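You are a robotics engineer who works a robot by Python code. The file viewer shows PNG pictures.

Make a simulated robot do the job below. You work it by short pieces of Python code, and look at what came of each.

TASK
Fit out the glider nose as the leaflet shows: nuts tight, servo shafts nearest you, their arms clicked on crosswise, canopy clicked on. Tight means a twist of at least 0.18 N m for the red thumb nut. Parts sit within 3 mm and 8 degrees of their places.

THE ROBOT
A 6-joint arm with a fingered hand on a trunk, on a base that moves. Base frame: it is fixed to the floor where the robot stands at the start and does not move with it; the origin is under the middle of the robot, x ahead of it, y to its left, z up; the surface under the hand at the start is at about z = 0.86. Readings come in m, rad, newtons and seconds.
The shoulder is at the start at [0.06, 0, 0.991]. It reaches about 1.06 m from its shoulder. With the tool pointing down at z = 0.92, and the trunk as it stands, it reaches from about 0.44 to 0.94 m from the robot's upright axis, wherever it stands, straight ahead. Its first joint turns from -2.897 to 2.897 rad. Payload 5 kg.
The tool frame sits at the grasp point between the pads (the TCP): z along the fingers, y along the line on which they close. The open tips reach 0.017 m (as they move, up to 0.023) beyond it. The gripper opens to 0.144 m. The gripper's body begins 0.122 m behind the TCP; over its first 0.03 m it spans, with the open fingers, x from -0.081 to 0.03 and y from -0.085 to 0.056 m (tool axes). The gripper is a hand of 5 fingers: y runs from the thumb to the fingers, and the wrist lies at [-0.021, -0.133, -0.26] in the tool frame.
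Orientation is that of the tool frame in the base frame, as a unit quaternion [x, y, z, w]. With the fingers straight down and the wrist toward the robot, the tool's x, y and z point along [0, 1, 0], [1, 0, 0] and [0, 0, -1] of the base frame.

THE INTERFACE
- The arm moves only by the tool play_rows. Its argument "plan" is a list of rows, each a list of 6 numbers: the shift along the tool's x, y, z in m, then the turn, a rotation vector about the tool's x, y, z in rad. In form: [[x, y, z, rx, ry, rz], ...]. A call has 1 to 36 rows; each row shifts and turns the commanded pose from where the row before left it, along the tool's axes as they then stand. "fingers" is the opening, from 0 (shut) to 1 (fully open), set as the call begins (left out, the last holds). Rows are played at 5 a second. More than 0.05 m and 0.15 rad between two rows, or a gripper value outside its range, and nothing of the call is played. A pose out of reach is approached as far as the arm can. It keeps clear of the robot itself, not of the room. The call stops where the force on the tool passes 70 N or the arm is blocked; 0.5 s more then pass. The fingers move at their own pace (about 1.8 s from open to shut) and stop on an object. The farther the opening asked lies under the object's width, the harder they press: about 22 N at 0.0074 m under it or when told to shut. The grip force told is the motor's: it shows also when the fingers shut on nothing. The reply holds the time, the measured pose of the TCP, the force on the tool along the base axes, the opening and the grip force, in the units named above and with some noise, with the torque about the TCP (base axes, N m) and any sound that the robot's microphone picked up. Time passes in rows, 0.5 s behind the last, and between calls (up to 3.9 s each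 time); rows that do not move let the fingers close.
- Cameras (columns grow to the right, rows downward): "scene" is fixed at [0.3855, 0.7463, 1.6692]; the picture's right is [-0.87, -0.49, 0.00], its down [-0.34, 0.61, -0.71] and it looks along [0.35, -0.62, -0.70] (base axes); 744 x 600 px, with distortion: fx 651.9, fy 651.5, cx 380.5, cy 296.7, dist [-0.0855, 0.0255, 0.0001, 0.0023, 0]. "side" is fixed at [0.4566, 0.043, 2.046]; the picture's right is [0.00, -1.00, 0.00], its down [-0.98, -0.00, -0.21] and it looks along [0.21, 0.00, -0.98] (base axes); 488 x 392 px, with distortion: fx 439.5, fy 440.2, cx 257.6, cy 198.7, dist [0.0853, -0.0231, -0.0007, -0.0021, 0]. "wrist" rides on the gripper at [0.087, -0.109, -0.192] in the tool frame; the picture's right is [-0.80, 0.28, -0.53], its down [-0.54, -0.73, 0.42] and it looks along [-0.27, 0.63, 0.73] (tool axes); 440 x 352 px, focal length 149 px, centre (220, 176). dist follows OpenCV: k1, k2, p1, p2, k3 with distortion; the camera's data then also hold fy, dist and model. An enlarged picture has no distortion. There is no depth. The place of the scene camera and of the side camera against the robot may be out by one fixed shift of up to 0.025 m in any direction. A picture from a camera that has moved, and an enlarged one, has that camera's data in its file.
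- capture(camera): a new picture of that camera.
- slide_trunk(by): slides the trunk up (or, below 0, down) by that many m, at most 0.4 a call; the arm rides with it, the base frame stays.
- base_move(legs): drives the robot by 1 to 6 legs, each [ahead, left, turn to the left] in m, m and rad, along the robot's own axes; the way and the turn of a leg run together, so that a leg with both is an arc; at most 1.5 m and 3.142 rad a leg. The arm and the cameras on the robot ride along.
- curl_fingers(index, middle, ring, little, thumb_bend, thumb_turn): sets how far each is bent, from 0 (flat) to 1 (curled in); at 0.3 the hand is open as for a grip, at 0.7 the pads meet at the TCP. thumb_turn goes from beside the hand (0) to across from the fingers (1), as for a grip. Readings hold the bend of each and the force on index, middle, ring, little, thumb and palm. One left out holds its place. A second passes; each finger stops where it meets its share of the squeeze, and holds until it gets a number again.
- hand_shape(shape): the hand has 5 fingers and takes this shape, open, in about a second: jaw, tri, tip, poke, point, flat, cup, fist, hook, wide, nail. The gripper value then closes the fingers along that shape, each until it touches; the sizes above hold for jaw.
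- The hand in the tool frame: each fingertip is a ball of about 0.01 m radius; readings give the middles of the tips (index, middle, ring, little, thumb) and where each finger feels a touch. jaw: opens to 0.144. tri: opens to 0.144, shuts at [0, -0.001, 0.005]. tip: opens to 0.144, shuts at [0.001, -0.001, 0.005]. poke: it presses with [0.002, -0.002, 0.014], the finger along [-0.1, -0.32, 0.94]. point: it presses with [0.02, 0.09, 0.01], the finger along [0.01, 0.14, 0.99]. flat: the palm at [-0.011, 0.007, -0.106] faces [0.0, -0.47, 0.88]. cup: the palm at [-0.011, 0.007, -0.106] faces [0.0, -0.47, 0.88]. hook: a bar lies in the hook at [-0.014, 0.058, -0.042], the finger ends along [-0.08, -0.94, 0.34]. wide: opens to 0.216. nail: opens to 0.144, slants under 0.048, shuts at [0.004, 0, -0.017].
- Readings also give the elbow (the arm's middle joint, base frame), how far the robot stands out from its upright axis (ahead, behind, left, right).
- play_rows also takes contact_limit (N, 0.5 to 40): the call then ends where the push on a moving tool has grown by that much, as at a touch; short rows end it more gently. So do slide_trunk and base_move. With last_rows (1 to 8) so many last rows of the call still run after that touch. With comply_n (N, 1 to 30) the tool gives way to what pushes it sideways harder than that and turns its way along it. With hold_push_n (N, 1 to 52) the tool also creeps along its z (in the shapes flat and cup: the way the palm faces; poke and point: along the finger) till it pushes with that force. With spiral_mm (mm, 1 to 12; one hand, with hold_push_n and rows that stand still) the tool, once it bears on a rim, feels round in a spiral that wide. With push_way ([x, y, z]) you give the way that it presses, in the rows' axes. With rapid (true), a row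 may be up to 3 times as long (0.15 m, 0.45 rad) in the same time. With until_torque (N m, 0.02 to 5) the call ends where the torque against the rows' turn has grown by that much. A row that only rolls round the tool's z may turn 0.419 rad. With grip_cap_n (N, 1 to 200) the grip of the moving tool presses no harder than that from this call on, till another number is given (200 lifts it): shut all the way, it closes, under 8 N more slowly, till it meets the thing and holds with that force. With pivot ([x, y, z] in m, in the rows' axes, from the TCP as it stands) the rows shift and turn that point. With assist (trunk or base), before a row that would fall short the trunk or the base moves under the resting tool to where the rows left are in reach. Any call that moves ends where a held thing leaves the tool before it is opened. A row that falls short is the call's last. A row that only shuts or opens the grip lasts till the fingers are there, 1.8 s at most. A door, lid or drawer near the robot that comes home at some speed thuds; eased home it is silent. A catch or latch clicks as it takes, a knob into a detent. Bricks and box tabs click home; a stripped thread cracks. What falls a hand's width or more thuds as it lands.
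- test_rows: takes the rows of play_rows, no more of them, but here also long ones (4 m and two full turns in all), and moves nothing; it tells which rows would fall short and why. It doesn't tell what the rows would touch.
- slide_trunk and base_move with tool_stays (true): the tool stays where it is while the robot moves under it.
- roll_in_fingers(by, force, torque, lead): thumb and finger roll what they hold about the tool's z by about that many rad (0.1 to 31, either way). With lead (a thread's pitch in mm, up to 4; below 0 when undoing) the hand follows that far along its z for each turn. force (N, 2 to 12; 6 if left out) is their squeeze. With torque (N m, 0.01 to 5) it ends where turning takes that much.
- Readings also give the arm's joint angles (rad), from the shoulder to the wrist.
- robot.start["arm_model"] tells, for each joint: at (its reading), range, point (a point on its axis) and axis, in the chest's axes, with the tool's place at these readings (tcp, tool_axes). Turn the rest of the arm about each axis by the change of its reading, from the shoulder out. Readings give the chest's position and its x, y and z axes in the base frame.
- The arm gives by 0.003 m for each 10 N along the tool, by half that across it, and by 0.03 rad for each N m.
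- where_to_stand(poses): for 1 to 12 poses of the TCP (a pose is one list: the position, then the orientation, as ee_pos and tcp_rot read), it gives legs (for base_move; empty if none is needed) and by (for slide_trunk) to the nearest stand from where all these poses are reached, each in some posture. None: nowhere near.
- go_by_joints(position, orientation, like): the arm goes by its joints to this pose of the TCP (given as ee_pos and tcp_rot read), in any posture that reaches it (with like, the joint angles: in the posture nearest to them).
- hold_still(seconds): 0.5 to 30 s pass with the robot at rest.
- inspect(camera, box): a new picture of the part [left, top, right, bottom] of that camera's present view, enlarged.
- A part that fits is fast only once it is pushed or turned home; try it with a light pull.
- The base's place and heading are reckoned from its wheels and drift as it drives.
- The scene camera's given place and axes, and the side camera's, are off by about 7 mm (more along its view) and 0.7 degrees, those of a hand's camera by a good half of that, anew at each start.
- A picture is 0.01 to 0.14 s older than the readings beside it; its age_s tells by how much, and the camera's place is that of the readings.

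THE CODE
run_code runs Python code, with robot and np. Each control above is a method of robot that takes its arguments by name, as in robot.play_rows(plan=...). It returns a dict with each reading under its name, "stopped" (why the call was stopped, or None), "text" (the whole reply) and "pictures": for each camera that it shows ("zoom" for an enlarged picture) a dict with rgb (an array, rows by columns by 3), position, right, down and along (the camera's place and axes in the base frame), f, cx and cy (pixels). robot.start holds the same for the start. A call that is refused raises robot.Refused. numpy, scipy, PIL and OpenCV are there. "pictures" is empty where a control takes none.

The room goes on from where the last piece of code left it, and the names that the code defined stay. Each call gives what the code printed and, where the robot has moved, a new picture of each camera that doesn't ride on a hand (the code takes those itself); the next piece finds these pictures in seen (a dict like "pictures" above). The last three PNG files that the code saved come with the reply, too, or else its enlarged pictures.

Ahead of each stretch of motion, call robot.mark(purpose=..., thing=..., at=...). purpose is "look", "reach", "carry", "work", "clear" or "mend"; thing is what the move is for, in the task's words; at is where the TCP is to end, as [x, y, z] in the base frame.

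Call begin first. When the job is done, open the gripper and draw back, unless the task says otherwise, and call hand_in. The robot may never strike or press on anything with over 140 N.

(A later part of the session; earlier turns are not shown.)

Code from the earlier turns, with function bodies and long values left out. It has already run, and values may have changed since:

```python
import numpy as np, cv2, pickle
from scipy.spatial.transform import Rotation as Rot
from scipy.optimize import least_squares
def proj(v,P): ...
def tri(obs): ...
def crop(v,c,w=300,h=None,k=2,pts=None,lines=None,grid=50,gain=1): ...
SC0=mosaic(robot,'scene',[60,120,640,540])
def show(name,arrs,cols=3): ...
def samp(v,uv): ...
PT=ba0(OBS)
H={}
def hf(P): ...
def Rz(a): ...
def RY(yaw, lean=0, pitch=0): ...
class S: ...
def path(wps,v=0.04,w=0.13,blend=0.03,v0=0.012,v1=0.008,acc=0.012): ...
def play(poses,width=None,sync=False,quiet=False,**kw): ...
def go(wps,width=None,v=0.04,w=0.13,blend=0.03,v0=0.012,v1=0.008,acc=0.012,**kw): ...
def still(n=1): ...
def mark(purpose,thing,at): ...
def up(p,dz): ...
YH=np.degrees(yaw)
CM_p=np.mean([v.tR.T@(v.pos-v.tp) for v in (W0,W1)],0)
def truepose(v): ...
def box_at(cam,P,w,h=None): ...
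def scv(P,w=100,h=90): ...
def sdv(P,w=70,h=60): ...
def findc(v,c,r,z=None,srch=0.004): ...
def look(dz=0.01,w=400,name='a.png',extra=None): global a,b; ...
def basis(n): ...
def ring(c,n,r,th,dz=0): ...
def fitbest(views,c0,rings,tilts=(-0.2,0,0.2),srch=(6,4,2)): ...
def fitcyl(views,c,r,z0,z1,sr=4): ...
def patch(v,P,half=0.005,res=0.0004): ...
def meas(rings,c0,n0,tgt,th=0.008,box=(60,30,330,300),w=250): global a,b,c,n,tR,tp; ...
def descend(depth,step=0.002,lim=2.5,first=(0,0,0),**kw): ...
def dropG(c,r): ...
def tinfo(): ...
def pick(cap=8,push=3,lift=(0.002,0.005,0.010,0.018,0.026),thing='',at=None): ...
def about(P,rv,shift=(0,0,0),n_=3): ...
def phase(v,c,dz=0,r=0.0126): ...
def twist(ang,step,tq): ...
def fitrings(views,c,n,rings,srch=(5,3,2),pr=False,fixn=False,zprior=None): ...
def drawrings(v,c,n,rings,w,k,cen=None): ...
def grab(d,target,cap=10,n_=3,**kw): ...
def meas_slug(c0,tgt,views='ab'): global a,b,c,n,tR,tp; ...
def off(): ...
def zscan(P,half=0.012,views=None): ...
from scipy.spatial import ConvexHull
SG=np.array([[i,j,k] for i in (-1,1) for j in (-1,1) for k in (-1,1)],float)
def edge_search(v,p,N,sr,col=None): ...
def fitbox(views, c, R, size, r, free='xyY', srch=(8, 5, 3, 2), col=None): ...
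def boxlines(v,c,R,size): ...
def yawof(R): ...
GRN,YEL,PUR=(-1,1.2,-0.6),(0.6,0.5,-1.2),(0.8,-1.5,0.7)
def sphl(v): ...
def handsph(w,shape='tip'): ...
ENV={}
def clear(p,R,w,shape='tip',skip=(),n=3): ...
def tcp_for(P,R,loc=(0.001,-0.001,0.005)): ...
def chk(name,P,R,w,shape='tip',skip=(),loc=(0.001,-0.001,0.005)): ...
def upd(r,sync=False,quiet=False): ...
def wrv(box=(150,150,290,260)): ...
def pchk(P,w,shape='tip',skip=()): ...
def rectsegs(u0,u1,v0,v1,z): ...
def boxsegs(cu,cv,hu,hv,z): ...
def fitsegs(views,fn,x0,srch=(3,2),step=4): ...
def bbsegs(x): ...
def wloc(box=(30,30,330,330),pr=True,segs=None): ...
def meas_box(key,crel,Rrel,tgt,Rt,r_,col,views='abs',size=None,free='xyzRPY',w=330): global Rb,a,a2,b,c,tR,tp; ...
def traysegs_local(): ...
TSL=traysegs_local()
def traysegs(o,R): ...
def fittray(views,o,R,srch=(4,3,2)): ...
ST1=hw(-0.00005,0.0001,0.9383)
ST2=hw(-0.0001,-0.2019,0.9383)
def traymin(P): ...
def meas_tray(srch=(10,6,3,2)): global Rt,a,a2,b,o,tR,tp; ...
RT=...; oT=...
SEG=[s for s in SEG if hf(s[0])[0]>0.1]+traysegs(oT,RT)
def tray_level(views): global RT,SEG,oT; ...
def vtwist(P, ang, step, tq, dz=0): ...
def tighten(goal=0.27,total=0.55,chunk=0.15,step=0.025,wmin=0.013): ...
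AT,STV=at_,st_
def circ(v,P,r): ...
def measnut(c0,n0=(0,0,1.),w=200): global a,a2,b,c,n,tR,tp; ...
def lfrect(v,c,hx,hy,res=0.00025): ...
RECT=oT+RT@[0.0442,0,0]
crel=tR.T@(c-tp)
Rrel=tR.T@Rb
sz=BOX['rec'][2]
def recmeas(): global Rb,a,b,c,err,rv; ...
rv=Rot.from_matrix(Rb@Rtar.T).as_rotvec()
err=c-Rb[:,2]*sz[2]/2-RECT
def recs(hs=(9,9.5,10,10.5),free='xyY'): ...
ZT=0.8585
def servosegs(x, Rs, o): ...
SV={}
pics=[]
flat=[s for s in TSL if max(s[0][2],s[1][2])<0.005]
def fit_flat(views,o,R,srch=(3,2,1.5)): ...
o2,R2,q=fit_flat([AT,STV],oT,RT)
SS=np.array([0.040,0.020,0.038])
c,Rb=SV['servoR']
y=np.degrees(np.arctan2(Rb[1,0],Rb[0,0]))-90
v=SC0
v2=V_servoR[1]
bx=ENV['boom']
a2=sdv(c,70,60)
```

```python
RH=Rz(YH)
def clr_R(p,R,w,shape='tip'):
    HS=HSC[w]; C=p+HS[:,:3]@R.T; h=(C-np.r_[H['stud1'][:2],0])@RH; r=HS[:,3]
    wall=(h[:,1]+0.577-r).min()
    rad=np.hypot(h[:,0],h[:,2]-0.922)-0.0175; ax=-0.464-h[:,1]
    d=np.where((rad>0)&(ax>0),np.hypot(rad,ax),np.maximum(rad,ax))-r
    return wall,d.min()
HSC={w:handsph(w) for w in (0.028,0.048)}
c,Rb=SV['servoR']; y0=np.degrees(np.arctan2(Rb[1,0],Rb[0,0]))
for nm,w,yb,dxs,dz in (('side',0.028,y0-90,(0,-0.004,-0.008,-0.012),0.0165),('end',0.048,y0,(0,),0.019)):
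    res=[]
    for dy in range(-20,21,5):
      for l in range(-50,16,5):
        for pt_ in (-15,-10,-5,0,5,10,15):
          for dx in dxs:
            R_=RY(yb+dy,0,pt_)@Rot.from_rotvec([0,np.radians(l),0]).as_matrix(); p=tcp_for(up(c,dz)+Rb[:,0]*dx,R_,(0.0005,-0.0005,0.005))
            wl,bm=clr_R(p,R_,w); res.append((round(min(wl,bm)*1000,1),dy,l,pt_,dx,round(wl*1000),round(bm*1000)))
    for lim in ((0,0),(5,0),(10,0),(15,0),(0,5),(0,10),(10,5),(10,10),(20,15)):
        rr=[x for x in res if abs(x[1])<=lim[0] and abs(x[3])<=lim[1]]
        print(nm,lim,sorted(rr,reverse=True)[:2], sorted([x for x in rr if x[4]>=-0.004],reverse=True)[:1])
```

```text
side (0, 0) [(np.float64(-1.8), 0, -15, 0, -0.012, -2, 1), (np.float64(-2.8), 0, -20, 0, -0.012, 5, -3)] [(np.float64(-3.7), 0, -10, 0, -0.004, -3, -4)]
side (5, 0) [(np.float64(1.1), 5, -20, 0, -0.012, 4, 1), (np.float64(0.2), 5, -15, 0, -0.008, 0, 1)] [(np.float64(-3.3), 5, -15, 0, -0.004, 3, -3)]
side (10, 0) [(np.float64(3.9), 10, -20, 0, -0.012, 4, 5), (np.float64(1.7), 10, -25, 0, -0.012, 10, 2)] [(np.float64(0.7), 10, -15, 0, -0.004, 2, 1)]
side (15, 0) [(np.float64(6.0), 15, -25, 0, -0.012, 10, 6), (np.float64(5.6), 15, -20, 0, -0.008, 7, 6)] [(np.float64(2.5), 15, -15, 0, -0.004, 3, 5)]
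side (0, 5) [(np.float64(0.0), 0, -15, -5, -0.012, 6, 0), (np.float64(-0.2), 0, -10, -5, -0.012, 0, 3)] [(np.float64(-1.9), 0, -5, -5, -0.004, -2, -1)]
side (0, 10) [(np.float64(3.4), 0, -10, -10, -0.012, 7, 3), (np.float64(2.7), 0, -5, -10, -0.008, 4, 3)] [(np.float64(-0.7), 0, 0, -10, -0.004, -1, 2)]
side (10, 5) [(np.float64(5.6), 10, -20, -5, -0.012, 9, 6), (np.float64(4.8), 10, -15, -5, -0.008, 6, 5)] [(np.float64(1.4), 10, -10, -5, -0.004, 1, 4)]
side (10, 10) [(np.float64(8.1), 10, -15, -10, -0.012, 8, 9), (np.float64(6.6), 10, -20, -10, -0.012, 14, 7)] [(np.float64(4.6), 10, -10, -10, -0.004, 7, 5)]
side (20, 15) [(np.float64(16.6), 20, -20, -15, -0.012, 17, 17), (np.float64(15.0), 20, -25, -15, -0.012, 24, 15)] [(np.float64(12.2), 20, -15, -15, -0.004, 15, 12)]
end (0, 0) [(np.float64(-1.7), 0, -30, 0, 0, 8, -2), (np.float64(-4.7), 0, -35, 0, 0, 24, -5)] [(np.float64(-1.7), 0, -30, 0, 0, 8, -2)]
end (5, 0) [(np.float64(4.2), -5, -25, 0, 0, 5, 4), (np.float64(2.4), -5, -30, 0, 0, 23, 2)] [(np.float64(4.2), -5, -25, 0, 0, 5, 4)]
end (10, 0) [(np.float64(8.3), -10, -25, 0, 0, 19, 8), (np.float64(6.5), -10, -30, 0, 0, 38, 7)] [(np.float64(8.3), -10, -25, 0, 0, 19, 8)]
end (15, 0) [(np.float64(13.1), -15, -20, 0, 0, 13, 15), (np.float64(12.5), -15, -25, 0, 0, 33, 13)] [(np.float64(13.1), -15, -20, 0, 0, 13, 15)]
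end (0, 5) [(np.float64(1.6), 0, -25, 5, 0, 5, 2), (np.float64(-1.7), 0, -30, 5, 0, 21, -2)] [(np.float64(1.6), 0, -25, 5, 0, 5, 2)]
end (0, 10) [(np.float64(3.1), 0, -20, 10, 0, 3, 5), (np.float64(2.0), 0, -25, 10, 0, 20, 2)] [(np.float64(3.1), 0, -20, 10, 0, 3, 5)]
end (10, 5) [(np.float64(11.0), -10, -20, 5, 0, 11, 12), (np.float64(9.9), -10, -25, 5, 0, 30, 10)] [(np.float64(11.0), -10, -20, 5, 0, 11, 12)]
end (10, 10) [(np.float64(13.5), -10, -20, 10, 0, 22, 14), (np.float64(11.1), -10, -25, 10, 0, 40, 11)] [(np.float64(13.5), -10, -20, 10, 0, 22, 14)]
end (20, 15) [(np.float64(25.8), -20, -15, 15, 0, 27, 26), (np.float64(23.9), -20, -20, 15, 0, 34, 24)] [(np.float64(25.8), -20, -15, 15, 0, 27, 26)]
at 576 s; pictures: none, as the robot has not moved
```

```python
OCC={'rec':(up(RECT,0.009),RH,np.array([0.051,0.031,0.019])),'nutB':(up(ST1,-0.007),RH,np.array([0.026,0.026,0.013])),'nutC':(up(ST2,-0.007),RH,np.array([0.026,0.026,0.013]))}
def hidden(v,P,boxes=(),hand=None,infl=0.0025):
    P=np.atleast_2d(P); D=v.pos-P; L=np.linalg.norm(D,axis=1); D=D/L[:,None]; h=np.zeros(len(P),bool)
    if hand is not None:
        for x in hand:
            q=x[:3]-P; t=(q*D).sum(1); h|=(t>0)&(t<L-0.04)&(np.linalg.norm(q-t[:,None]*D,axis=1)<x[3]+infl)
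    for c_,R_,s_ in boxes:
        o=(P+D*0.0005-c_)@R_; d=D@R_; d=np.where(np.abs(d)<1e-9,1e-9,d); t1=(-s_/2-o)/d; t2=(s_/2-o)/d
        tn=np.minimum(t1,t2).max(1); tf=np.maximum(t1,t2).min(1); h|=(tf>np.maximum(tn,0))
    return h
def handnow(p=None,R=None):
    p=S.p if p is None else p; R=S.R if R is None else R
    HS=handsph(max(S.r['grip_width'],0.002),S.r['shape'] if S.r['shape'] in ('tip','nail') else 'tip'); HS=np.vstack([HS[:64],HS[68:]])
    return np.c_[p+HS[:,:3]@R.T,HS[:,3]]
def vissegs(v,segs,boxes,hand):
    out=[]
    for A,B in segs:
        m=max(2,int(np.linalg.norm(B-A)/0.002)); t=np.linspace(0,1,m+1); P=A+(B-A)*t[:,None]; ok=~hidden(v,P,boxes,hand)
        i=0
        while i<=m:
            if ok[i]:
                j=i
                while j<m and ok[j+1]: j+=1
                if j>i: out.append((P[i],P[j]))
                i=j+1
            else: i+=1
    return out
class _V: pass
def wloc2(extra=(),pr=True):
    v=_V(); v.pos=S.p+S.R@CM_p
    bx=[(c_,R_,s_+0.003) for c_,R_,s_ in list(OCC.values())+list(extra)]
    global VSEG
    VSEG=vissegs(v,SEG,bx,handnow()); return wloc(pr=pr,segs=VSEG)
BAND=[-0.0125,-0.001]; DARK=(-1,-0.4,0.0)
def fitservo(views,c,R,free='xyzRPY',srch=(5,3,2),hand=None,boxes=(),band=False,r=0.001,pr=False):
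    idx=['xyzRPYab'.index(k) for k in free]; x=np.zeros(8); c=np.array(c,float)
    def pose(x): return c+x[:3],Rot.from_rotvec(x[3:6]).as_matrix()@R
    for sr in srch:
        E=[]; cc,RR=pose(x)
        for v in views:
            Cl=SG*(SS/2-r); C=cc+Cl@RR.T; U=proj(v,C); h=ConvexHull(U).vertices
            for i,j in zip(h,np.roll(h,-1)):
                L=np.linalg.norm(U[j]-U[i]); m=max(2,int(L/2.5)); t=np.linspace(0.04,0.96,m)[:,None]
                Pl=Cl[i]*(1-t)+Cl[j]*t; P=cc+Pl@RR.T; nrm=np.cross(C[j]-C[i],P[0]-v.pos); nrm/=np.linalg.norm(nrm)
                if nrm@(P[0]-cc)<0: nrm=-nrm
                Pl=Pl+r*(RR.T@nrm); P=cc+Pl@RR.T; p=proj(v,P); T=(U[j]-U[i])/L; N=np.array([T[1],-T[0]]); N=N*np.sign(N@(p[0]-U.mean(0)))
                q,ok=edge_search(v,p,np.tile(N,(m,1)),sr,DARK)
                # skip what lugs, boss or hand hide or stand behind
                lug=[(cc+RR@[s*0.0235,0,0.0075],RR,np.array([0.009,0.0195,0.005])) for s in (1,-1)]+[(cc+RR@[-0.01,0,0.022],RR,np.array([0.018,0.018,0.003])),(cc+RR@[-0.01,0,0.023],RR,np.array([0.008,0.008,0.008]))]
                back=P+(P-v.pos)/np.linalg.norm(P-v.pos,axis=1,keepdims=True)*0.05
                ok&=~hidden(v,back,lug,hand)&~hidden(v,P,boxes)
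                E.append((v,Pl[ok],q[ok],N,None))
            for k,zb in enumerate(BAND):
                for nl,A,B in (((0,1,0),(-.018,.0101),(.018,.0101)),((0,-1,0),(-.018,-.0101),(.018,-.0101)),((1,0,0),(.0201,-.008),(.0201,.008)),((-1,0,0),(-.0201,-.008),(-.0201,.008))):
                    dv=v.pos-cc
                    if (RR@np.array(nl))@dv/np.linalg.norm(dv)<0.25: continue
                    A=np.r_[A,zb]; B=np.r_[B,zb]; U=proj(v,cc+(np.array([A,B])+[0,0,x[6+k]])@RR.T); L=np.linalg.norm(U[1]-U[0]); m=max(2,int(L/3)); t=np.linspace(0,1,m)[:,None]
                    Pl=A*(1-t)+B*t; P=cc+(Pl+[0,0,x[6+k]])@RR.T; T=(U[1]-U[0])/L; N=np.array([T[1],-T[0]]); N=N*np.sign(N@(proj(v,P[0]+RR[:,2]*(0.001 if k else -0.001))-proj(v,P[0])))
                    q,ok=edge_search(v,proj(v,P),np.tile(N,(m,1)),sr,(-1,0,1)); ok&=~hidden(v,P,list(boxes)+lug[:2],hand); E.append((v,Pl[ok],q[ok],N,k))
        E=[e for e in E if len(e[1])]
        def f(y):
            z=x.copy(); z[idx]=y; c2,R2=pose(z)
            return np.r_[np.concatenate([(proj(v,c2+(Pl+([0,0,z[6+k]] if k is not None else 0))@R2.T)-q)@N for v,Pl,q,N,k in E]),z[3:6]*3]
        o=least_squares(f,x[idx],loss='cauchy',f_scale=0.6,x_scale=np.array([1e-3]*3+[0.03]*3+[1e-3]*2)[idx]); x[idx]=o.x
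    fitservo.E=E; fitservo.x=x; fitservo.sd=np.sqrt(np.diag(np.linalg.pinv(o.jac.T@o.jac)))*0.5
    return (*pose(x),float(np.mean(np.abs(o.fun)<0.7)))
for k in ('servoM','servoL'):
    vs=list(globals()['V_'+k]); c,Rb,q=fitservo(vs,*SV[k],free='xyYab',srch=(6,4,2)); print(k,c,np.degrees(np.arctan2(Rb[1,0],Rb[0,0])),q,np.array(BAND)+fitservo.x[6:],Rb.T@(PT[k]-c))
    c2,Rb2,q=fitservo(vs,c,Rb,free='xyzRPYab',srch=(6,4,2)); print('   ',c2,np.degrees(Rot.from_matrix(Rb2@Rb.T).as_rotvec()),q,np.array(BAND)+fitservo.x[6:])
def drawfit(v,c,Rb,w,k,extra=()):
    im=crop(v,proj(v,c),w,k=k,gain=1.6,lines=boxlines(v,c,Rb,SS)+list(extra),pts=None); return im
show('a.png',[crop(v,proj(v,c),300,k=2,gain=1.8,pts=[q_ for e in fitservo.E if e[0] is v for q_ in e[2][::3]]) for v in vs],2)
```

```text
servoM [ 0.5458 -0.0718  0.8775] -6.59013599123252 0.7109375 [-0.0108  0.0004] [-0.0101  0.0004  0.0245]
    [ 0.5458 -0.0717  0.8771] [-2.7872 -0.0257  0.2508] 0.9137254901960784 [-0.0103  0.0014]
servoL [0.6693 0.3687 0.8775] -50.70374267925233 0.7478260869565218 [-0.0109  0.0008] [-0.01   -0.0003  0.0248]
    [0.6691 0.3688 0.8778] [-0.542   0.18   -0.0679] 0.8497109826589595 [-0.0108  0.0005]
at 576 s; pictures: a.png
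```

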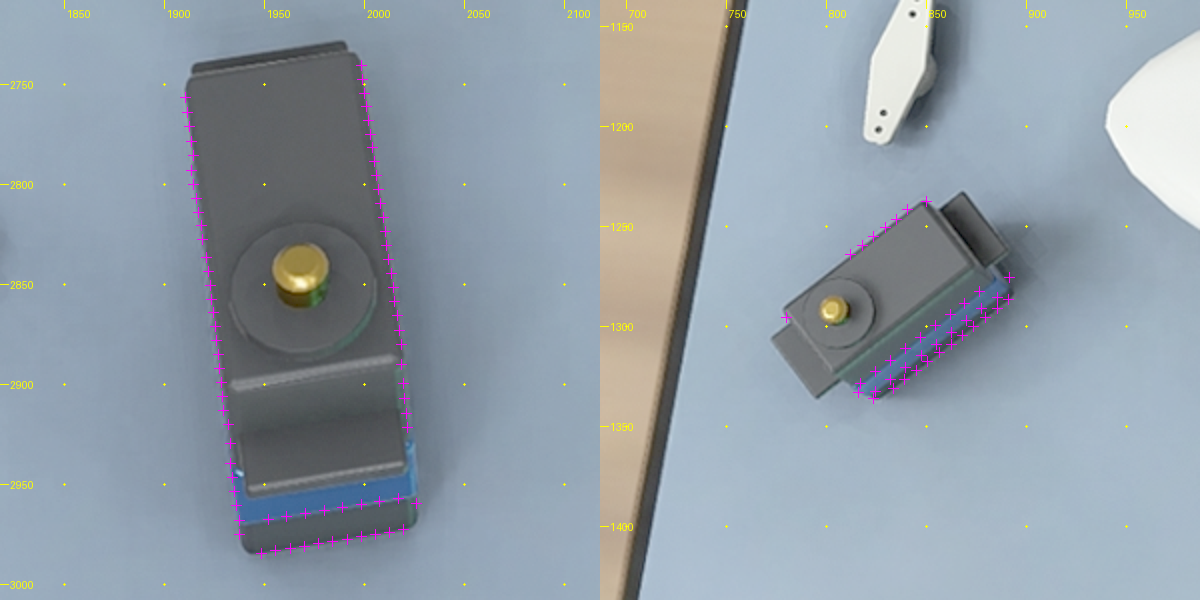

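```python
BAND=[-0.0108,0.0006]
for k in ('servoM','servoL'):
    c,Rb,q=fitservo(list(globals()['V_'+k]),*SV[k],free='xyY',srch=(4,2)); SV[k]=(c,Rb)
ENV['rec']=(up(RECT,0.009),RH,np.array([0.051,0.031,0.018]))
def yawof(R): return float(np.degrees(np.arctan2(R[1,0],R[0,0])))
cS,RS=SV['servoM']; Rg=RY(yawof(RS),16); PINS=np.array([0.0002,-0.0003,0.005]); ZG=0.0186
pg=tcp_for(up(cS,ZG),Rg,PINS)+[-0.001,0.0005,0.001]
mark('reach','servo nearest the robot',pg)
P=path([(up(S.cp,0.04),S.cR),(np.array([0.62,-0.01,0.995]),RY(-6,8)),(np.r_[pg[:2],0.975],Rg),(up(pg,0.028),Rg)],v0=0.008); ok=pchk(P,0.05,skip=('servoM','rec'))
if ok: r=play(P,width=0.049); tinfo()
b=wloc2([ENV['servoM']]); tp,tR=truepose(b); a=scv(cS,80,80)
c,Rb,q=fitservo([a,b],cS,RS,'xyzRPY',hand=handnow(tp,tR)); print(c-cS,np.degrees(Rot.from_matrix(Rb@RS.T).as_rotvec()),q,fitservo.sd)
st_=sdv(up(RECT,0.01)); at_=scv(up(RECT,0.01),80,70); cR_,Rr_,_,q=fitbox([at_,st_],up(RECT,0.0089),RH,sz,0.002,'xyzRPY',col=PUR); print('receiver',(RH.T@(cR_-up(RECT,0.00885))*1000).round(2),np.degrees(Rot.from_matrix(Rr_@RH.T).as_rotvec()).round(1),q)
show('a.png',[drawfit(a,c,Rb,360,1.6),drawfit(b,c,Rb,360,1.6)],2)
```

```text
rows 11 clear ((17, 'hull', 0), 0) every row is in reach
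t 578.9 p [ 0.5462 -0.0753  0.9281] err mm [ 1.3 -2.5 -1.8] rot [-0.  4.  4.] F [-0.2, -0.2, -1.0] T [0.0, -0.01, 0.01] w 0.049 g 0.0 ff [0.1, 0.1, 0.0, 0.1, 0.1, 0.0] stop None ["joints allow a turn about the tool's z of: [4.712, -1.222]"]
  tips [[0.0004, 0.0345, 0.006], [-0.0002, -0.0365, 0.0041]]
wloc pts 23 edge 305 good 205 dx [ 0.2  0.6  1.2  1.3 -0.8 -1.5] sd [0.07 0.14 0.16] tool-reading [ 1.5  0.4 -0.6] tool-cmd [ 2.8 -2.1 -2.4]
[0.0001 0.0001 0.0001] [-1.9427  0.144   0.1128] 0.8079470198675497 [0.     0.     0.0001 0.0016 0.0026 0.0026]
receiver [ 0.84 -0.85  0.43] [-0.6  0.1 -0.2] 0.9455782312925171
at 579 s; pictures: scene, side, a.png
```

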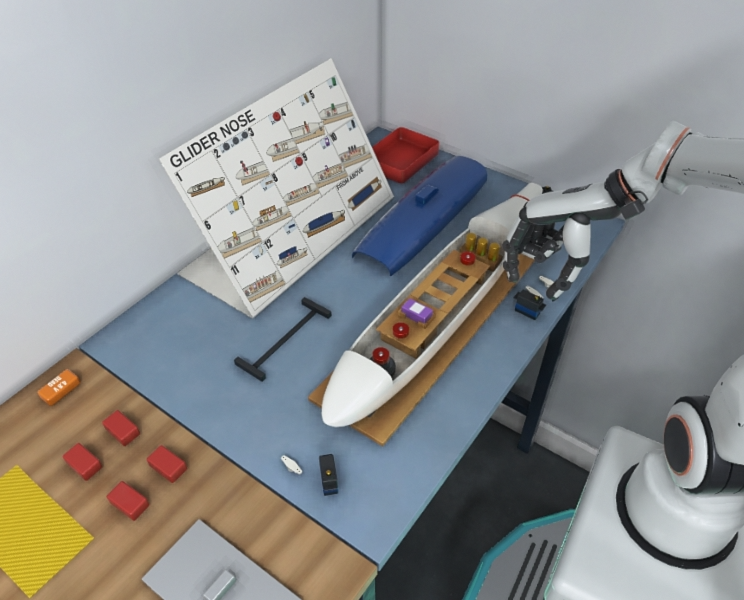

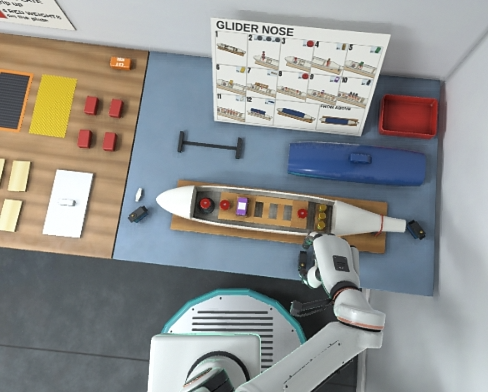

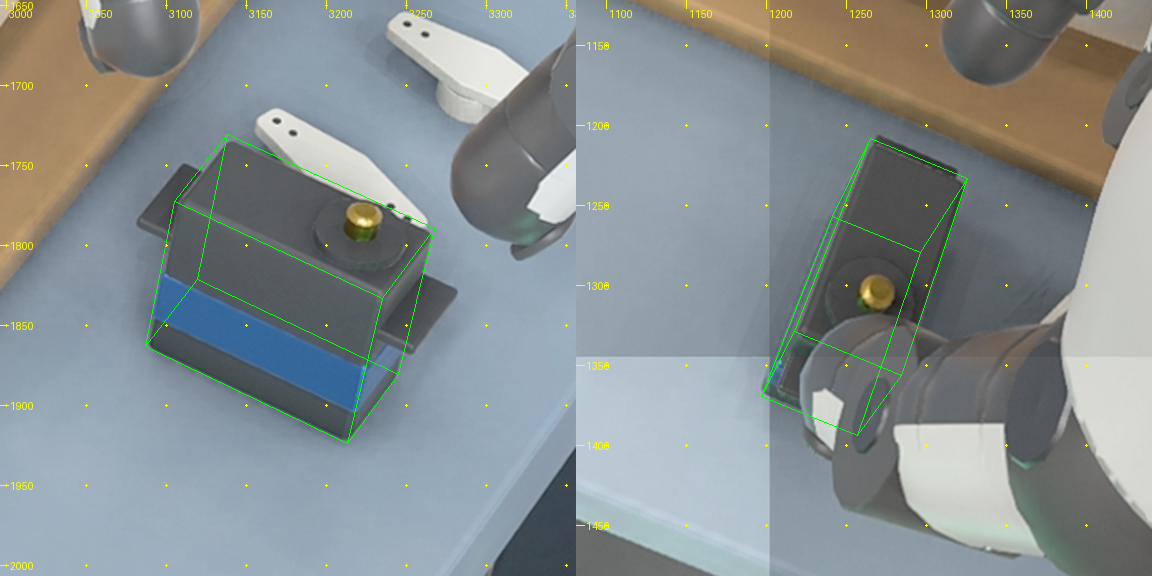

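```python
hd=handnow(tp,tR)
for s_ in ([0.040,0.020,0.038],[0.0397,0.0196,0.038],[0.0397,0.0196,0.0375],[0.040,0.020,0.037],[0.0395,0.0194,0.0378],[0.0397,0.0196,0.037]):
    SS=np.array(s_); out=[]
    for vs,k,h_ in (([a,b],'servoM',hd),(list(V_servoM),'servoM',None),(list(V_servoL),'servoL',None),([a],'servoM',hd)):
        c,Rb,q=fitservo(vs,*SV[k],'xyzRPY' if len(vs)>1 else 'xyRPY',hand=h_); out.append((np.degrees(SV[k][1].T@Rot.from_matrix(Rb@SV[k][1].T).as_rotvec()).round(1).tolist(),round((c[2]-SV[k][0][2])*1000,1),round(q,2)))
    print(s_,out)
```

```text
[0.04, 0.02, 0.038] [([-1.9, -0.1, 0.1], np.float64(0.1), 0.81), ([-0.7, 0.0, -0.0], np.float64(0.9), 0.88), ([-0.5, -0.3, -0.1], np.float64(0.3), 0.84), ([-0.9, -0.0, 0.0], np.float64(0.0), 0.82)]
[0.0397, 0.0196, 0.038] [([-1.3, -0.2, 0.1], np.float64(0.1), 0.85), ([-0.1, -0.1, 0.0], np.float64(0.8), 0.88), ([0.1, 0.5, 0.3], np.float64(0.2), 0.85), ([-0.3, -0.1, 0.1], np.float64(0.0), 0.84)]
[0.0397, 0.0196, 0.0375] [([-1.3, -0.1, 0.0], np.float64(0.1), 0.72), ([0.3, 0.1, 0.0], np.float64(0.6), 0.76), ([0.0, 1.4, 0.3], np.float64(0.2), 0.83), ([0.3, 0.1, -0.1], np.float64(0.0), 0.72)]
[0.04, 0.02, 0.037] [([-0.2, 0.3, -0.3], np.float64(0.5), 0.77), ([-0.1, 0.1, 0.0], np.float64(0.6), 0.76), ([-0.5, 1.1, 0.0], np.float64(0.2), 0.89), ([0.5, -0.0, 0.1], np.float64(0.0), 0.72)]
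[0.0395, 0.0194, 0.0378] [([-0.8, 0.1, 0.1], np.float64(-0.1), 0.65), ([0.4, 0.1, -0.0], np.float64(0.7), 0.76), ([0.3, 1.5, 0.2], np.float64(0.3), 0.78), ([0.3, 0.2, -0.2], np.float64(0.0), 0.72)]
[0.0397, 0.0196, 0.037] [([-1.4, 0.1, -0.2], np.float64(0.2), 0.89), ([0.6, 0.2, -0.2], np.float64(0.5), 0.79), ([0.0, 2.4, 0.3], np.float64(0.3), 0.79), ([1.2, 0.4, -0.4], np.float64(0.0), 0.74)]
at 579 s; pictures: none, as the robot has not moved
```

```python
SS=np.array([0.0398,0.0197,0.038])
def take_servo(key,cap=10):
    cS,RS=SV[key]
    d=up(cS,ZG)-(tp+tR@PINS); print('d',d)
    p1=S.cp+d
    r=go([(p1+[0,0,0.014],S.cR),(p1+[0,0,0.0004],S.cR)],v=0.01,blend=0.004,v0=0.007,v1=0.003); tinfo(); print(r.get('touch'))
    r=play(still(2),width=0,grip_cap_n=cap); tinfo(); print(r.get('touch')); return r
r=take_servo('servoM')
CUT=[oT+RT@[xx,0,0] for xx in (0.089,0.127,0.165)]
mark('carry','servo for the middle cutout',up(CUT[1],0.018))
r=play([(up(S.cp,z),S.cR) for z in (0.002,0.006,0.012)]); tinfo(); print(r.get('touch'))
b=wloc2([ENV['servoM']]); tp,tR=truepose(b); a=scv(cS,80,80)
c,Rb,q=fitservo([a,b],up(cS,0.012),RS,'xyzRPY',hand=handnow(tp,tR),srch=(7,4,2)); print(c-cS,np.degrees(Rot.from_matrix(Rb@RS.T).as_rotvec()),q,'tool',tR.T@(c-tp))
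show('a.png',[drawfit(a,c,Rb,360,1.6),drawfit(b,c,Rb,360,1.6)],2)
```

```text
d [-0.0018  0.0016 -0.0266]
t 579.9 p [ 0.5457 -0.0748  0.9037] err mm [ 2.6 -3.6  0.1] rot [-0.  4.  4.] F [-0.2, 0.1, 0.1] T [0.02, 0.0, -0.02] w 0.049 g 0.2 ff [0.1, 0.0, 0.0, 0.1, 0.1, 0.0] stop None ["joints allow a turn about the tool's z of: [0.524, -1.222]"]
  tips [[0.0004, 0.0345, 0.006], [-0.0002, -0.0365, 0.0041]]
None
t 581.2 p [ 0.5456 -0.0749  0.904 ] err mm [ 2.5 -3.7  0.4] rot [-2.  3.  5.] F [0.2, -0.5, 0.1] T [-0.03, -0.06, -0.01] w 0.0358 g 9.8 ff [9.8, 0.1, 0.1, 0.0, 8.9, 0.0] stop None ['mean force: [0.08, 0.05, 0.45]', 'touch: [[0.0005, 0.0192, 0.0069], -, -, -, [0.0004, -0.0221, 0.005]]', "joints allow a turn about the tool's z of: [0.524, -1.222]"]
  tips [[-0.0005, 0.025, 0.0062], [-0.0004, -0.031, 0.0039]]
[[0.0005, 0.0192, 0.0069], None, None, None, [0.0004, -0.0221, 0.005]]
t 582.3 p [ 0.5463 -0.0734  0.9139] err mm [ 3.2 -2.2 -1.7] rot [-2.  3.  5.] F [0.2, 0.5, -0.4] T [-0.02, 0.0, 0.02] w 0.0353 g 9.9 ff [9.8, 0.1, 0.0, 0.0, 9.1, 0.1] stop None ['touch: [[-0.0003, 0.0191, 0.0067], -, -, -, [0.0004, -0.0226, 0.0043]]', "joints allow a turn about the tool's z of: [4.712, -1.222]"]
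  tips [[0.001, 0.0252, 0.0058], [-0.0004, -0.031, 0.0039]]
[[-0.0003, 0.0191, 0.0067], None, None, None, [0.0004, -0.0226, 0.0043]]
wloc pts 20 edge 309 good 206 dx [-0.8  1.  -0.   1.2  1.  -2.3] sd [0.09 0.12 0.19] tool-reading [-0.8  1.  -0.3] tool-cmd [ 2.4 -1.2 -2. ]
[ 0.0006 -0.002   0.0084] [-0.6653  0.0398  0.5621] 0.8904109589041096 tool [-0.0088  0.0011  0.0263]
at 582 s; pictures: scene, side, a.png
```

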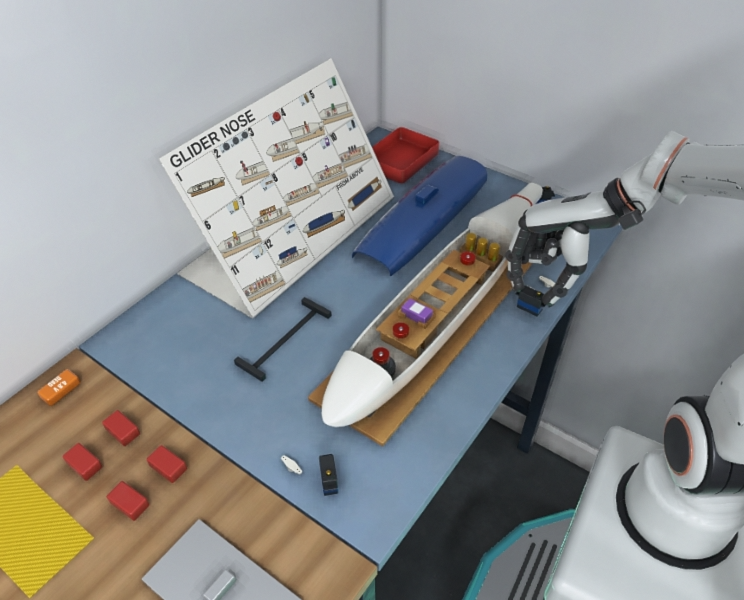

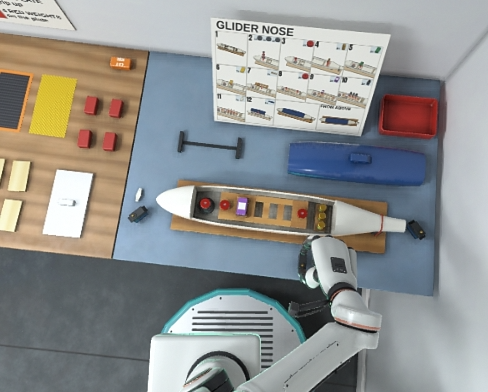

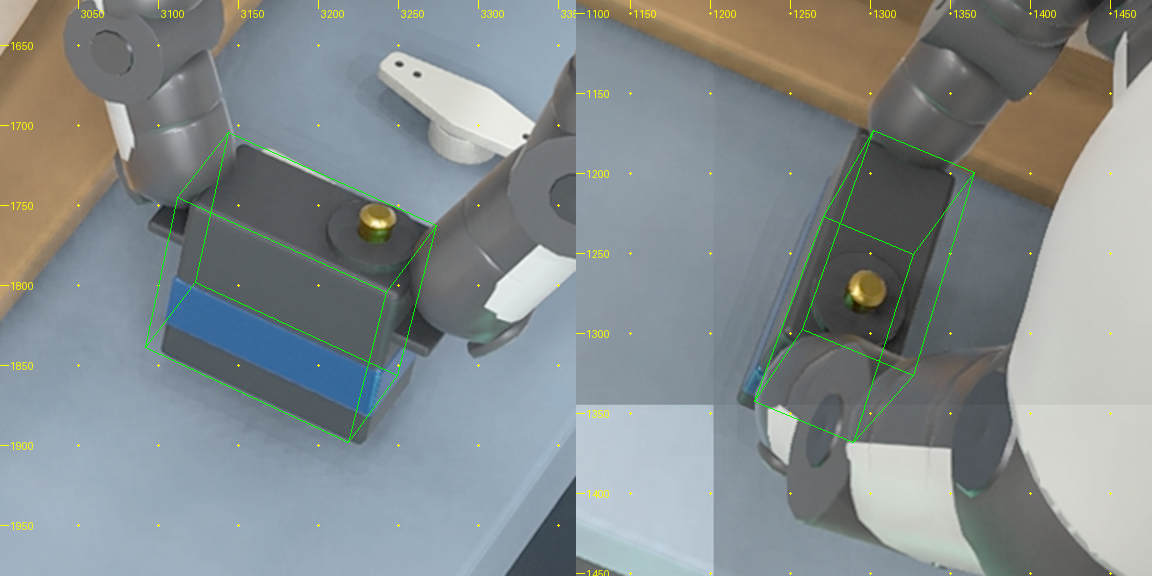

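```python
def gold(v,P,rad=0.009):
    u=proj(v,P); s=np.linalg.norm(proj(v,P+basis(P-v.pos)[0]*rad)-u); g=np.arange(-s,s,0.5); U=u+np.stack(np.meshgrid(g,g),-1)
    I=samp(v,U); w=((I[...,0]-I[...,2])>0.45*I[...,0])&(I[...,0]>45)&(I[...,1]>0.6*I[...,0])&(I[...,1]>0.72*I[...,0]); 
    from scipy import ndimage as ni
    w=ni.binary_opening(ni.binary_closing(w,iterations=2),iterations=2); lab,nl=ni.label(w)
    if nl==0: return None
    cs=ni.center_of_mass(w,lab,range(1,nl+1)); j=int(np.argmin([np.linalg.norm(np.array(x)-len(g)/2) for x in cs])); return U[lab==j+1].mean(0)
def servo_meas(c0,R0,tgt=None,Rt=None,views='ab',w=300,multi=True):
    global a,b,a2,c,Rb,tp,tR,err,rv
    b=wloc2([(c0,R0,np.array([0.058,0.024,0.042]))]); tp,tR=truepose(b); a=scv(c0,80,80); a2=sdv(c0) if 's' in views else None
    vs=[{'a':a,'b':b,'s':a2}[k] for k in views]; hd=handnow(tp,tR); bx=list(OCC.values())
    best=None
    for dv in ((0,0,0),(0.002,0,0),(-0.002,0,0),(0,0.002,0),(0,-0.002,0),(0,0,0.002),(0,0,-0.002)) if multi else ((0,0,0),):
        o=fitservo(vs,c0+dv,R0,'xyzRPY',hand=hd,boxes=bx,srch=(7,4,2)); sc=o[2]*sum(len(e[1]) for e in fitservo.E)
        if best is None or sc>best[0]: best=(sc,o)
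    c,Rb,q=best[1]; print('score',round(best[0]),'q',round(q,2),'c',c,'tool',tR.T@(c-tp))
    ex=[]
    if tgt is not None:
        rv=Rot.from_matrix(Rb@Rt.T).as_rotvec(); err=c-Rb[:,2]*0.019-tgt
        print('rot deg (u,v,z)',np.degrees(Rt.T@rv).round(2),'bottom err mm (u,v,z)',(Rt.T@err*1000).round(2))
    show('a.png',[drawfit(v,c,Rb,w if v is not a2 else 180,600/(w if v is not a2 else 180),[proj(v,s) for s in (VSEG if v is b else [])]) for v in vs],len(vs))
servo_meas(cS+[-0.001,0.0008,0.0098],RS,cS-[0,0,0.019],RS)
```

```text
wloc pts 20 edge 309 good 207 dx [-0.8  0.9 -0.1  1.4  0.9 -2.1] sd [0.09 0.13 0.18] tool-reading [-0.8  0.9 -0.3] tool-cmd [ 2.4 -1.3 -2. ]
score 251 q 0.84 c [ 0.5437 -0.0705  0.8888] tool [-0.0051 -0.002   0.0243]
rot deg (u,v,z) [-2.01  0.82  0.11] bottom err mm (u,v,z) [-2.46  0.27 11.33]
at 582 s; pictures: a.png
```

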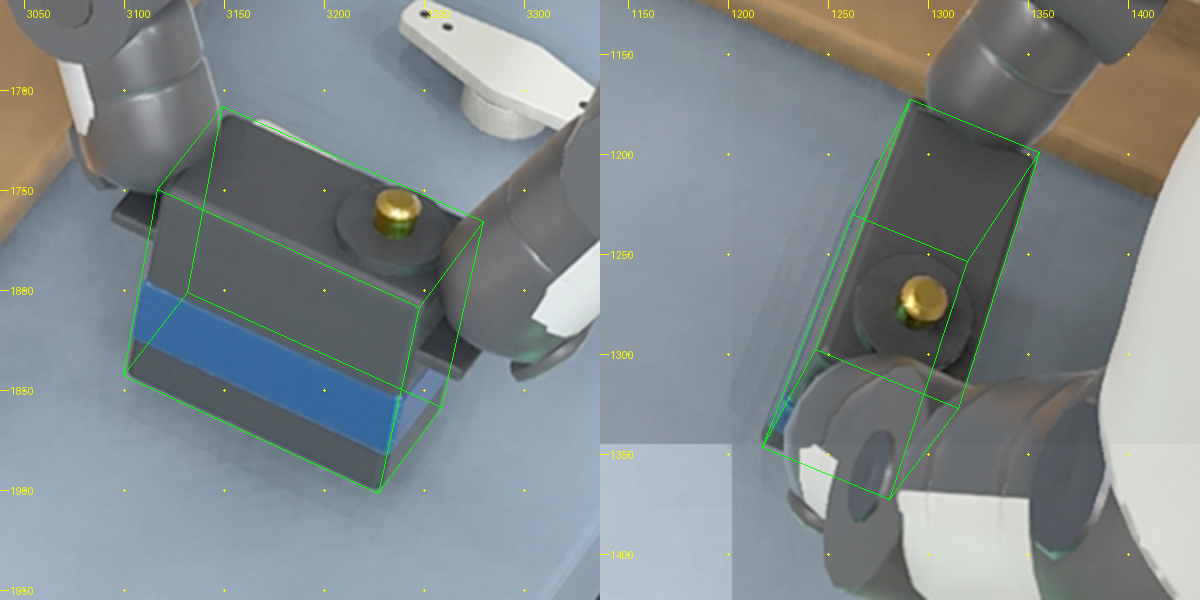

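```python
def carry_servo(key,i,via,h=0.006,rot=None,skip=()):
    global crel,Rrel
    ENV.pop(key,None); dropG(SV[key][0],0.032); PT.pop(key,None)
    crel=tR.T@(c-tp); Rrel=tR.T@Rb
    Q=Rz(YH-yawof(Rb)); Rn=Q@S.cR; bot=c-Rb[:,2]*0.019
    pt=up(CUT[i],h)+Q@(tp-bot)+(S.cp-tp)
    mark('carry','servo for its cutout',up(pt,-h-0.025))
    wps=[(w_[0],w_[1] if w_[1] is not None else Rn) for w_ in via]+[(up(pt,0.025),Rn),(pt,Rn)]
    P=path(wps,v=0.03,v0=0.01,acc=0.008,v1=0.006,blend=0.02); ok=pchk(P,0.036,skip=('hull',)+tuple(skip))
    lo=[(p+(S.R.T@(bot-S.p))@R_.T) for p,R_ in P]; print([tuple((hf(x)*1000).round(0)) for x in lo])
    return P,ok
P,ok=carry_servo('servoM',1,[(np.r_[S.cp[:2],1.0],S.cR)])
if ok:
    r=play(P); tinfo(); print(r.get('touch'))
    servo_meas(S.p+[0,0.001,-0.0005]+S.R@crel,RH,CUT[1],RH)
```

```text
rows 12 clear ((34, 'tail', 35), 0) every row is in reach
[(np.float64(-123.0), np.float64(-216.0), np.float64(881.0)), (np.float64(-123.0), np.float64(-216.0), np.float64(898.0)), (np.float64(-123.0), np.float64(-216.0), np.float64(922.0)), (np.float64(-121.0), np.float64(-214.0), np.float64(948.0)), (np.float64(-105.0), np.float64(-202.0), np.float64(956.0)), (np.float64(-83.0), np.float64(-185.0), np.float64(957.0)), (np.float64(-60.0), np.float64(-168.0), np.float64(957.0)), (np.float64(-38.0), np.float64(-151.0), np.float64(957.0)), (np.float64(-16.0), np.float64(-134.0), np.float64(957.0)), (np.float64(-5.0), np.float64(-126.0), np.float64(950.0)), (np.float64(-4.0), np.float64(-125.0), np.float64(939.0)), (np.float64(-4.0), np.float64(-125.0), np.float64(933.0))]
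t 585.1 p [0.6742 0.0046 0.9753] err mm [ 2.7 -1.5 -1.8] rot [2. 6. 2.] F [0.1, 0.1, -0.1] T [0.04, 0.0, 0.0] w 0.0353 g 9.9 ff [9.6, 0.0, 0.1, 0.0, 9.1, 0.1] stop None ['touch: [[-0.0004, 0.0187, 0.0063], -, -, -, [0.0004, -0.0214, 0.004]]', "joints allow a turn about the tool's z of: [3.316, -1.571]"]
  tips [[0.0008, 0.0248, 0.0058], [-0.0004, -0.031, 0.0039]]
[[-0.0004, 0.0187, 0.0063], None, None, None, [0.0004, -0.0214, 0.004]]
wloc pts 34 edge 134 good 112 dx [ 0.   1.9  1.3 -0.6  1.8 -0.6] sd [0.05 0.06 0.05] tool-reading [-0.4  1.6  0.5] tool-cmd [ 2.3  0.1 -1.3]
score 247 q 0.79 c [0.6721 0.0087 0.9509] tool [-0.0046 -0.0018  0.0245]
rot deg (u,v,z) [ 0.18  0.49 -0.23] bottom err mm (u,v,z) [-0.08  2.69  6.63]
at 585 s; pictures: scene, side, a.png
```

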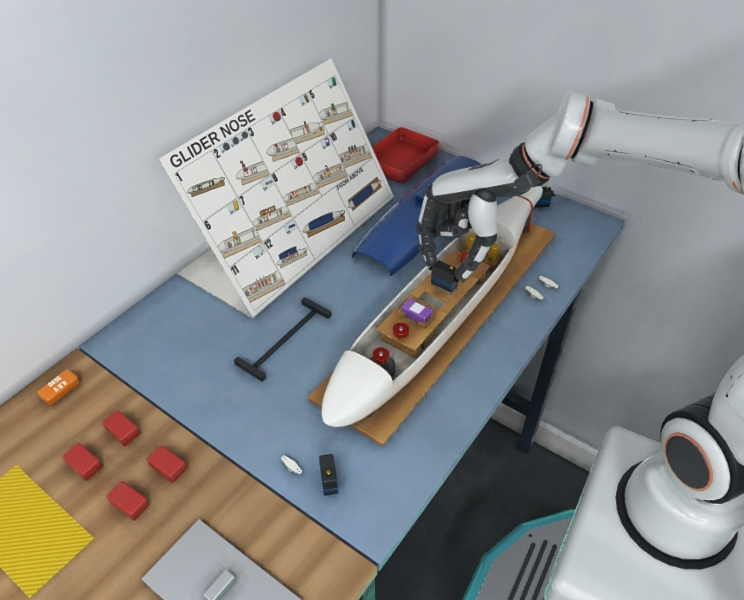

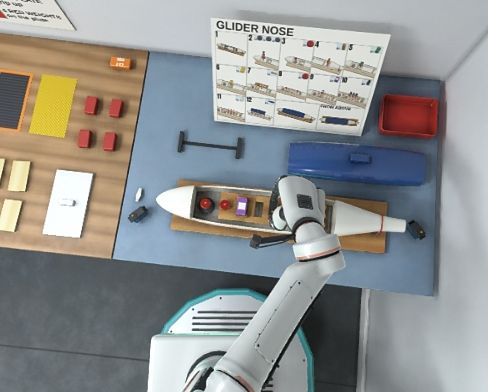

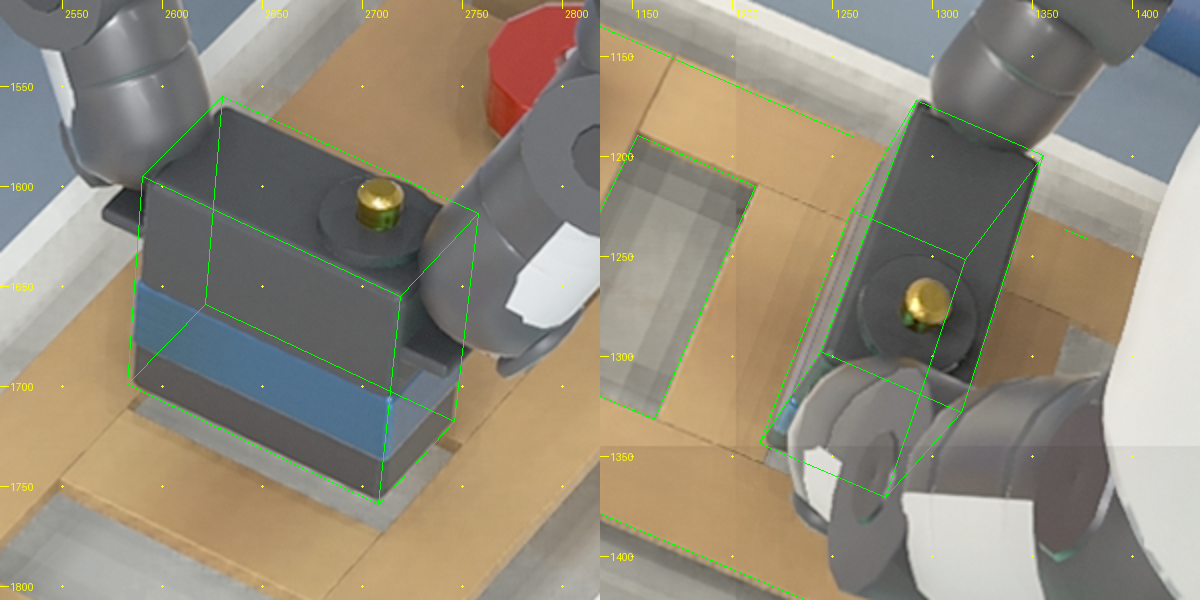

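```python
def adjust(h,kz=1.0,rot=(0.6,0.6,1.0),n_=3):
    global c0_
    sh=np.array([-err[0],-err[1],h-err[2]]); rr=RH@((RH.T@-rv)*np.array(rot))
    r=play(about(c-Rb[:,2]*0.019,rr,sh,n_)); c0_=c+sh; return r
adjust(0.0013); servo_meas(c0_,RH,CUT[1],RH,w=240)
```

```text
t 586.2 p [0.673  0.0024 0.9697] err mm [ 2.  -1.1 -2.1] rot [ 2. 11. -0.] F [-0.3, -0.2, -1.4] T [0.01, -0.01, 0.02] w 0.0353 g 10.0 ff [9.6, 0.0, 0.1, 0.0, 9.1, 0.0] stop None ['touch: [[0.0, 0.0193, 0.0058], -, -, -, [0.0003, -0.0223, 0.0055]]', "joints allow a turn about the tool's z of: [4.363, -1.571]"]
wloc pts 31 edge 139 good 120 dx [-0.6  1.4  2.2  0.9  1.  -2.1] sd [0.05 0.07 0.05] tool-reading [-0.   1.3  0.7] tool-cmd [ 1.9  0.2 -1.4]
score 232 q 0.75 c [0.6714 0.0062 0.9455] tool [-0.0047 -0.0018  0.0246]
rot deg (u,v,z) [ 0.12  0.34 -0.17] bottom err mm (u,v,z) [-0.48  0.08  1.21]
at 586 s; pictures: scene, side, a.png
```

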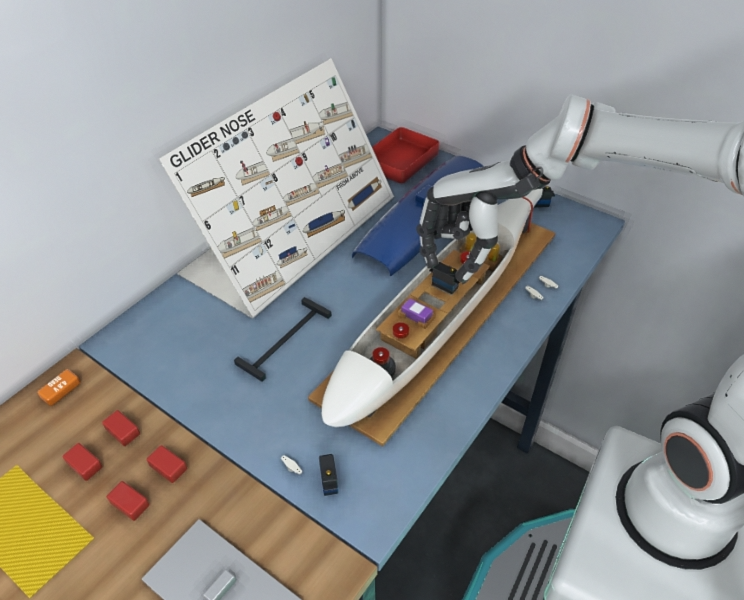

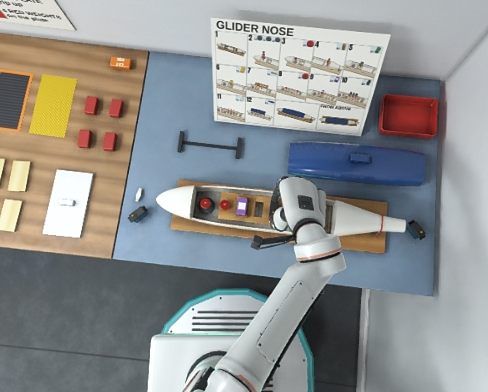

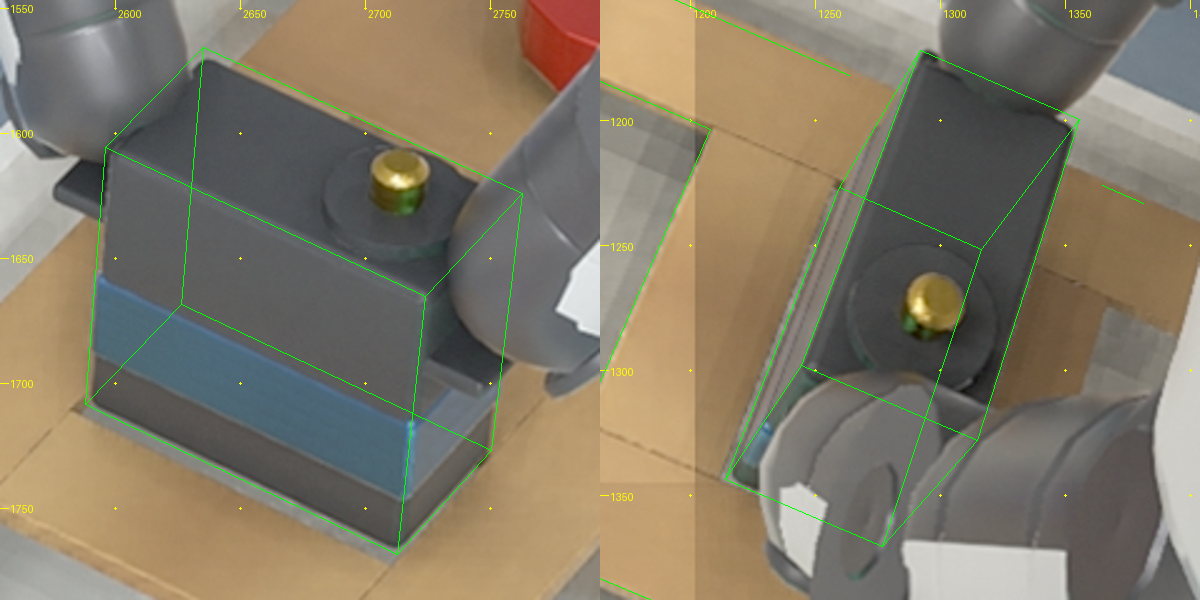

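```python
def insert(depth,first,lim=3.0):
    p0=S.cp+np.array(first,float); R_=S.cR.copy(); zs=[0.0004,0.0012,0.002,0.003,0.0045]+list(np.arange(0.007,depth+0.001,0.0025))
    z0=S.p[2]; off_=S.cp[2]-S.p[2]
    r=play([(up(p0,-z),R_) for z in zs],contact_limit=lim)
    if r['stopped']: S.cR=R_; S.cp=np.array([p0[0],p0[1],S.p[2]+off_])
    print('went down',round((z0-S.p[2])*1000,1)); return z0-S.p[2]
dz=insert(0.029,-err*[1,1,0]); tinfo(); print(S.r.get('touch'))
servo_meas(c-[err[0],err[1],dz],RH,CUT[1],RH,w=240)
```

```text
t 589.8 p [0.6751 0.0034 0.9447] err mm [0. 0. 0.] rot [0. 0. 0.] F [-2.1, 0.8, -0.7] T [-0.02, 0.04, 0.04] w 0.0353 g 10.5 ff [8.8, 0.0, 0.1, 0.0, 10.1, 0.0] stop stopped in row 15: the force on the tool changed by as much as was asked; the commanded pose now lies on the row's line, as far along as the tool got ['touch: [[0.0001, 0.0188, 0.0059], -, -, -, [-0.0003, -0.0216, 0.0057]]', "joints allow a turn about the tool's z of: [4.363, -1.571]", "stopped in row 15: the force on the tool changed by as much as was asked; the commanded pose now lies on the row's line, as far along as the tool got"]
went down 25.0
  tips [[0.0008, 0.0248, 0.0058], [0.0009, -0.0311, 0.0042]]
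[[0.0001, 0.0188, 0.0059], None, None, None, [-0.0003, -0.0216, 0.0057]]
wloc pts 28 edge 181 good 151 dx [-1.   2.6  0.9  0.4  2.4 -1.6] sd [0.04 0.06 0.05] tool-reading [-0.6  0.6 -0.1] tool-cmd [ 3.   0.6 -2.2]
score 150 q 0.85 c [0.6759 0.0054 0.9183] tool [-0.0058  0.0014  0.0256]
rot deg (u,v,z) [-2.54 -1.14  0.34] bottom err mm (u,v,z) [  4.63  -1.09 -25.93]
at 590 s; pictures: scene, side, a.png
```

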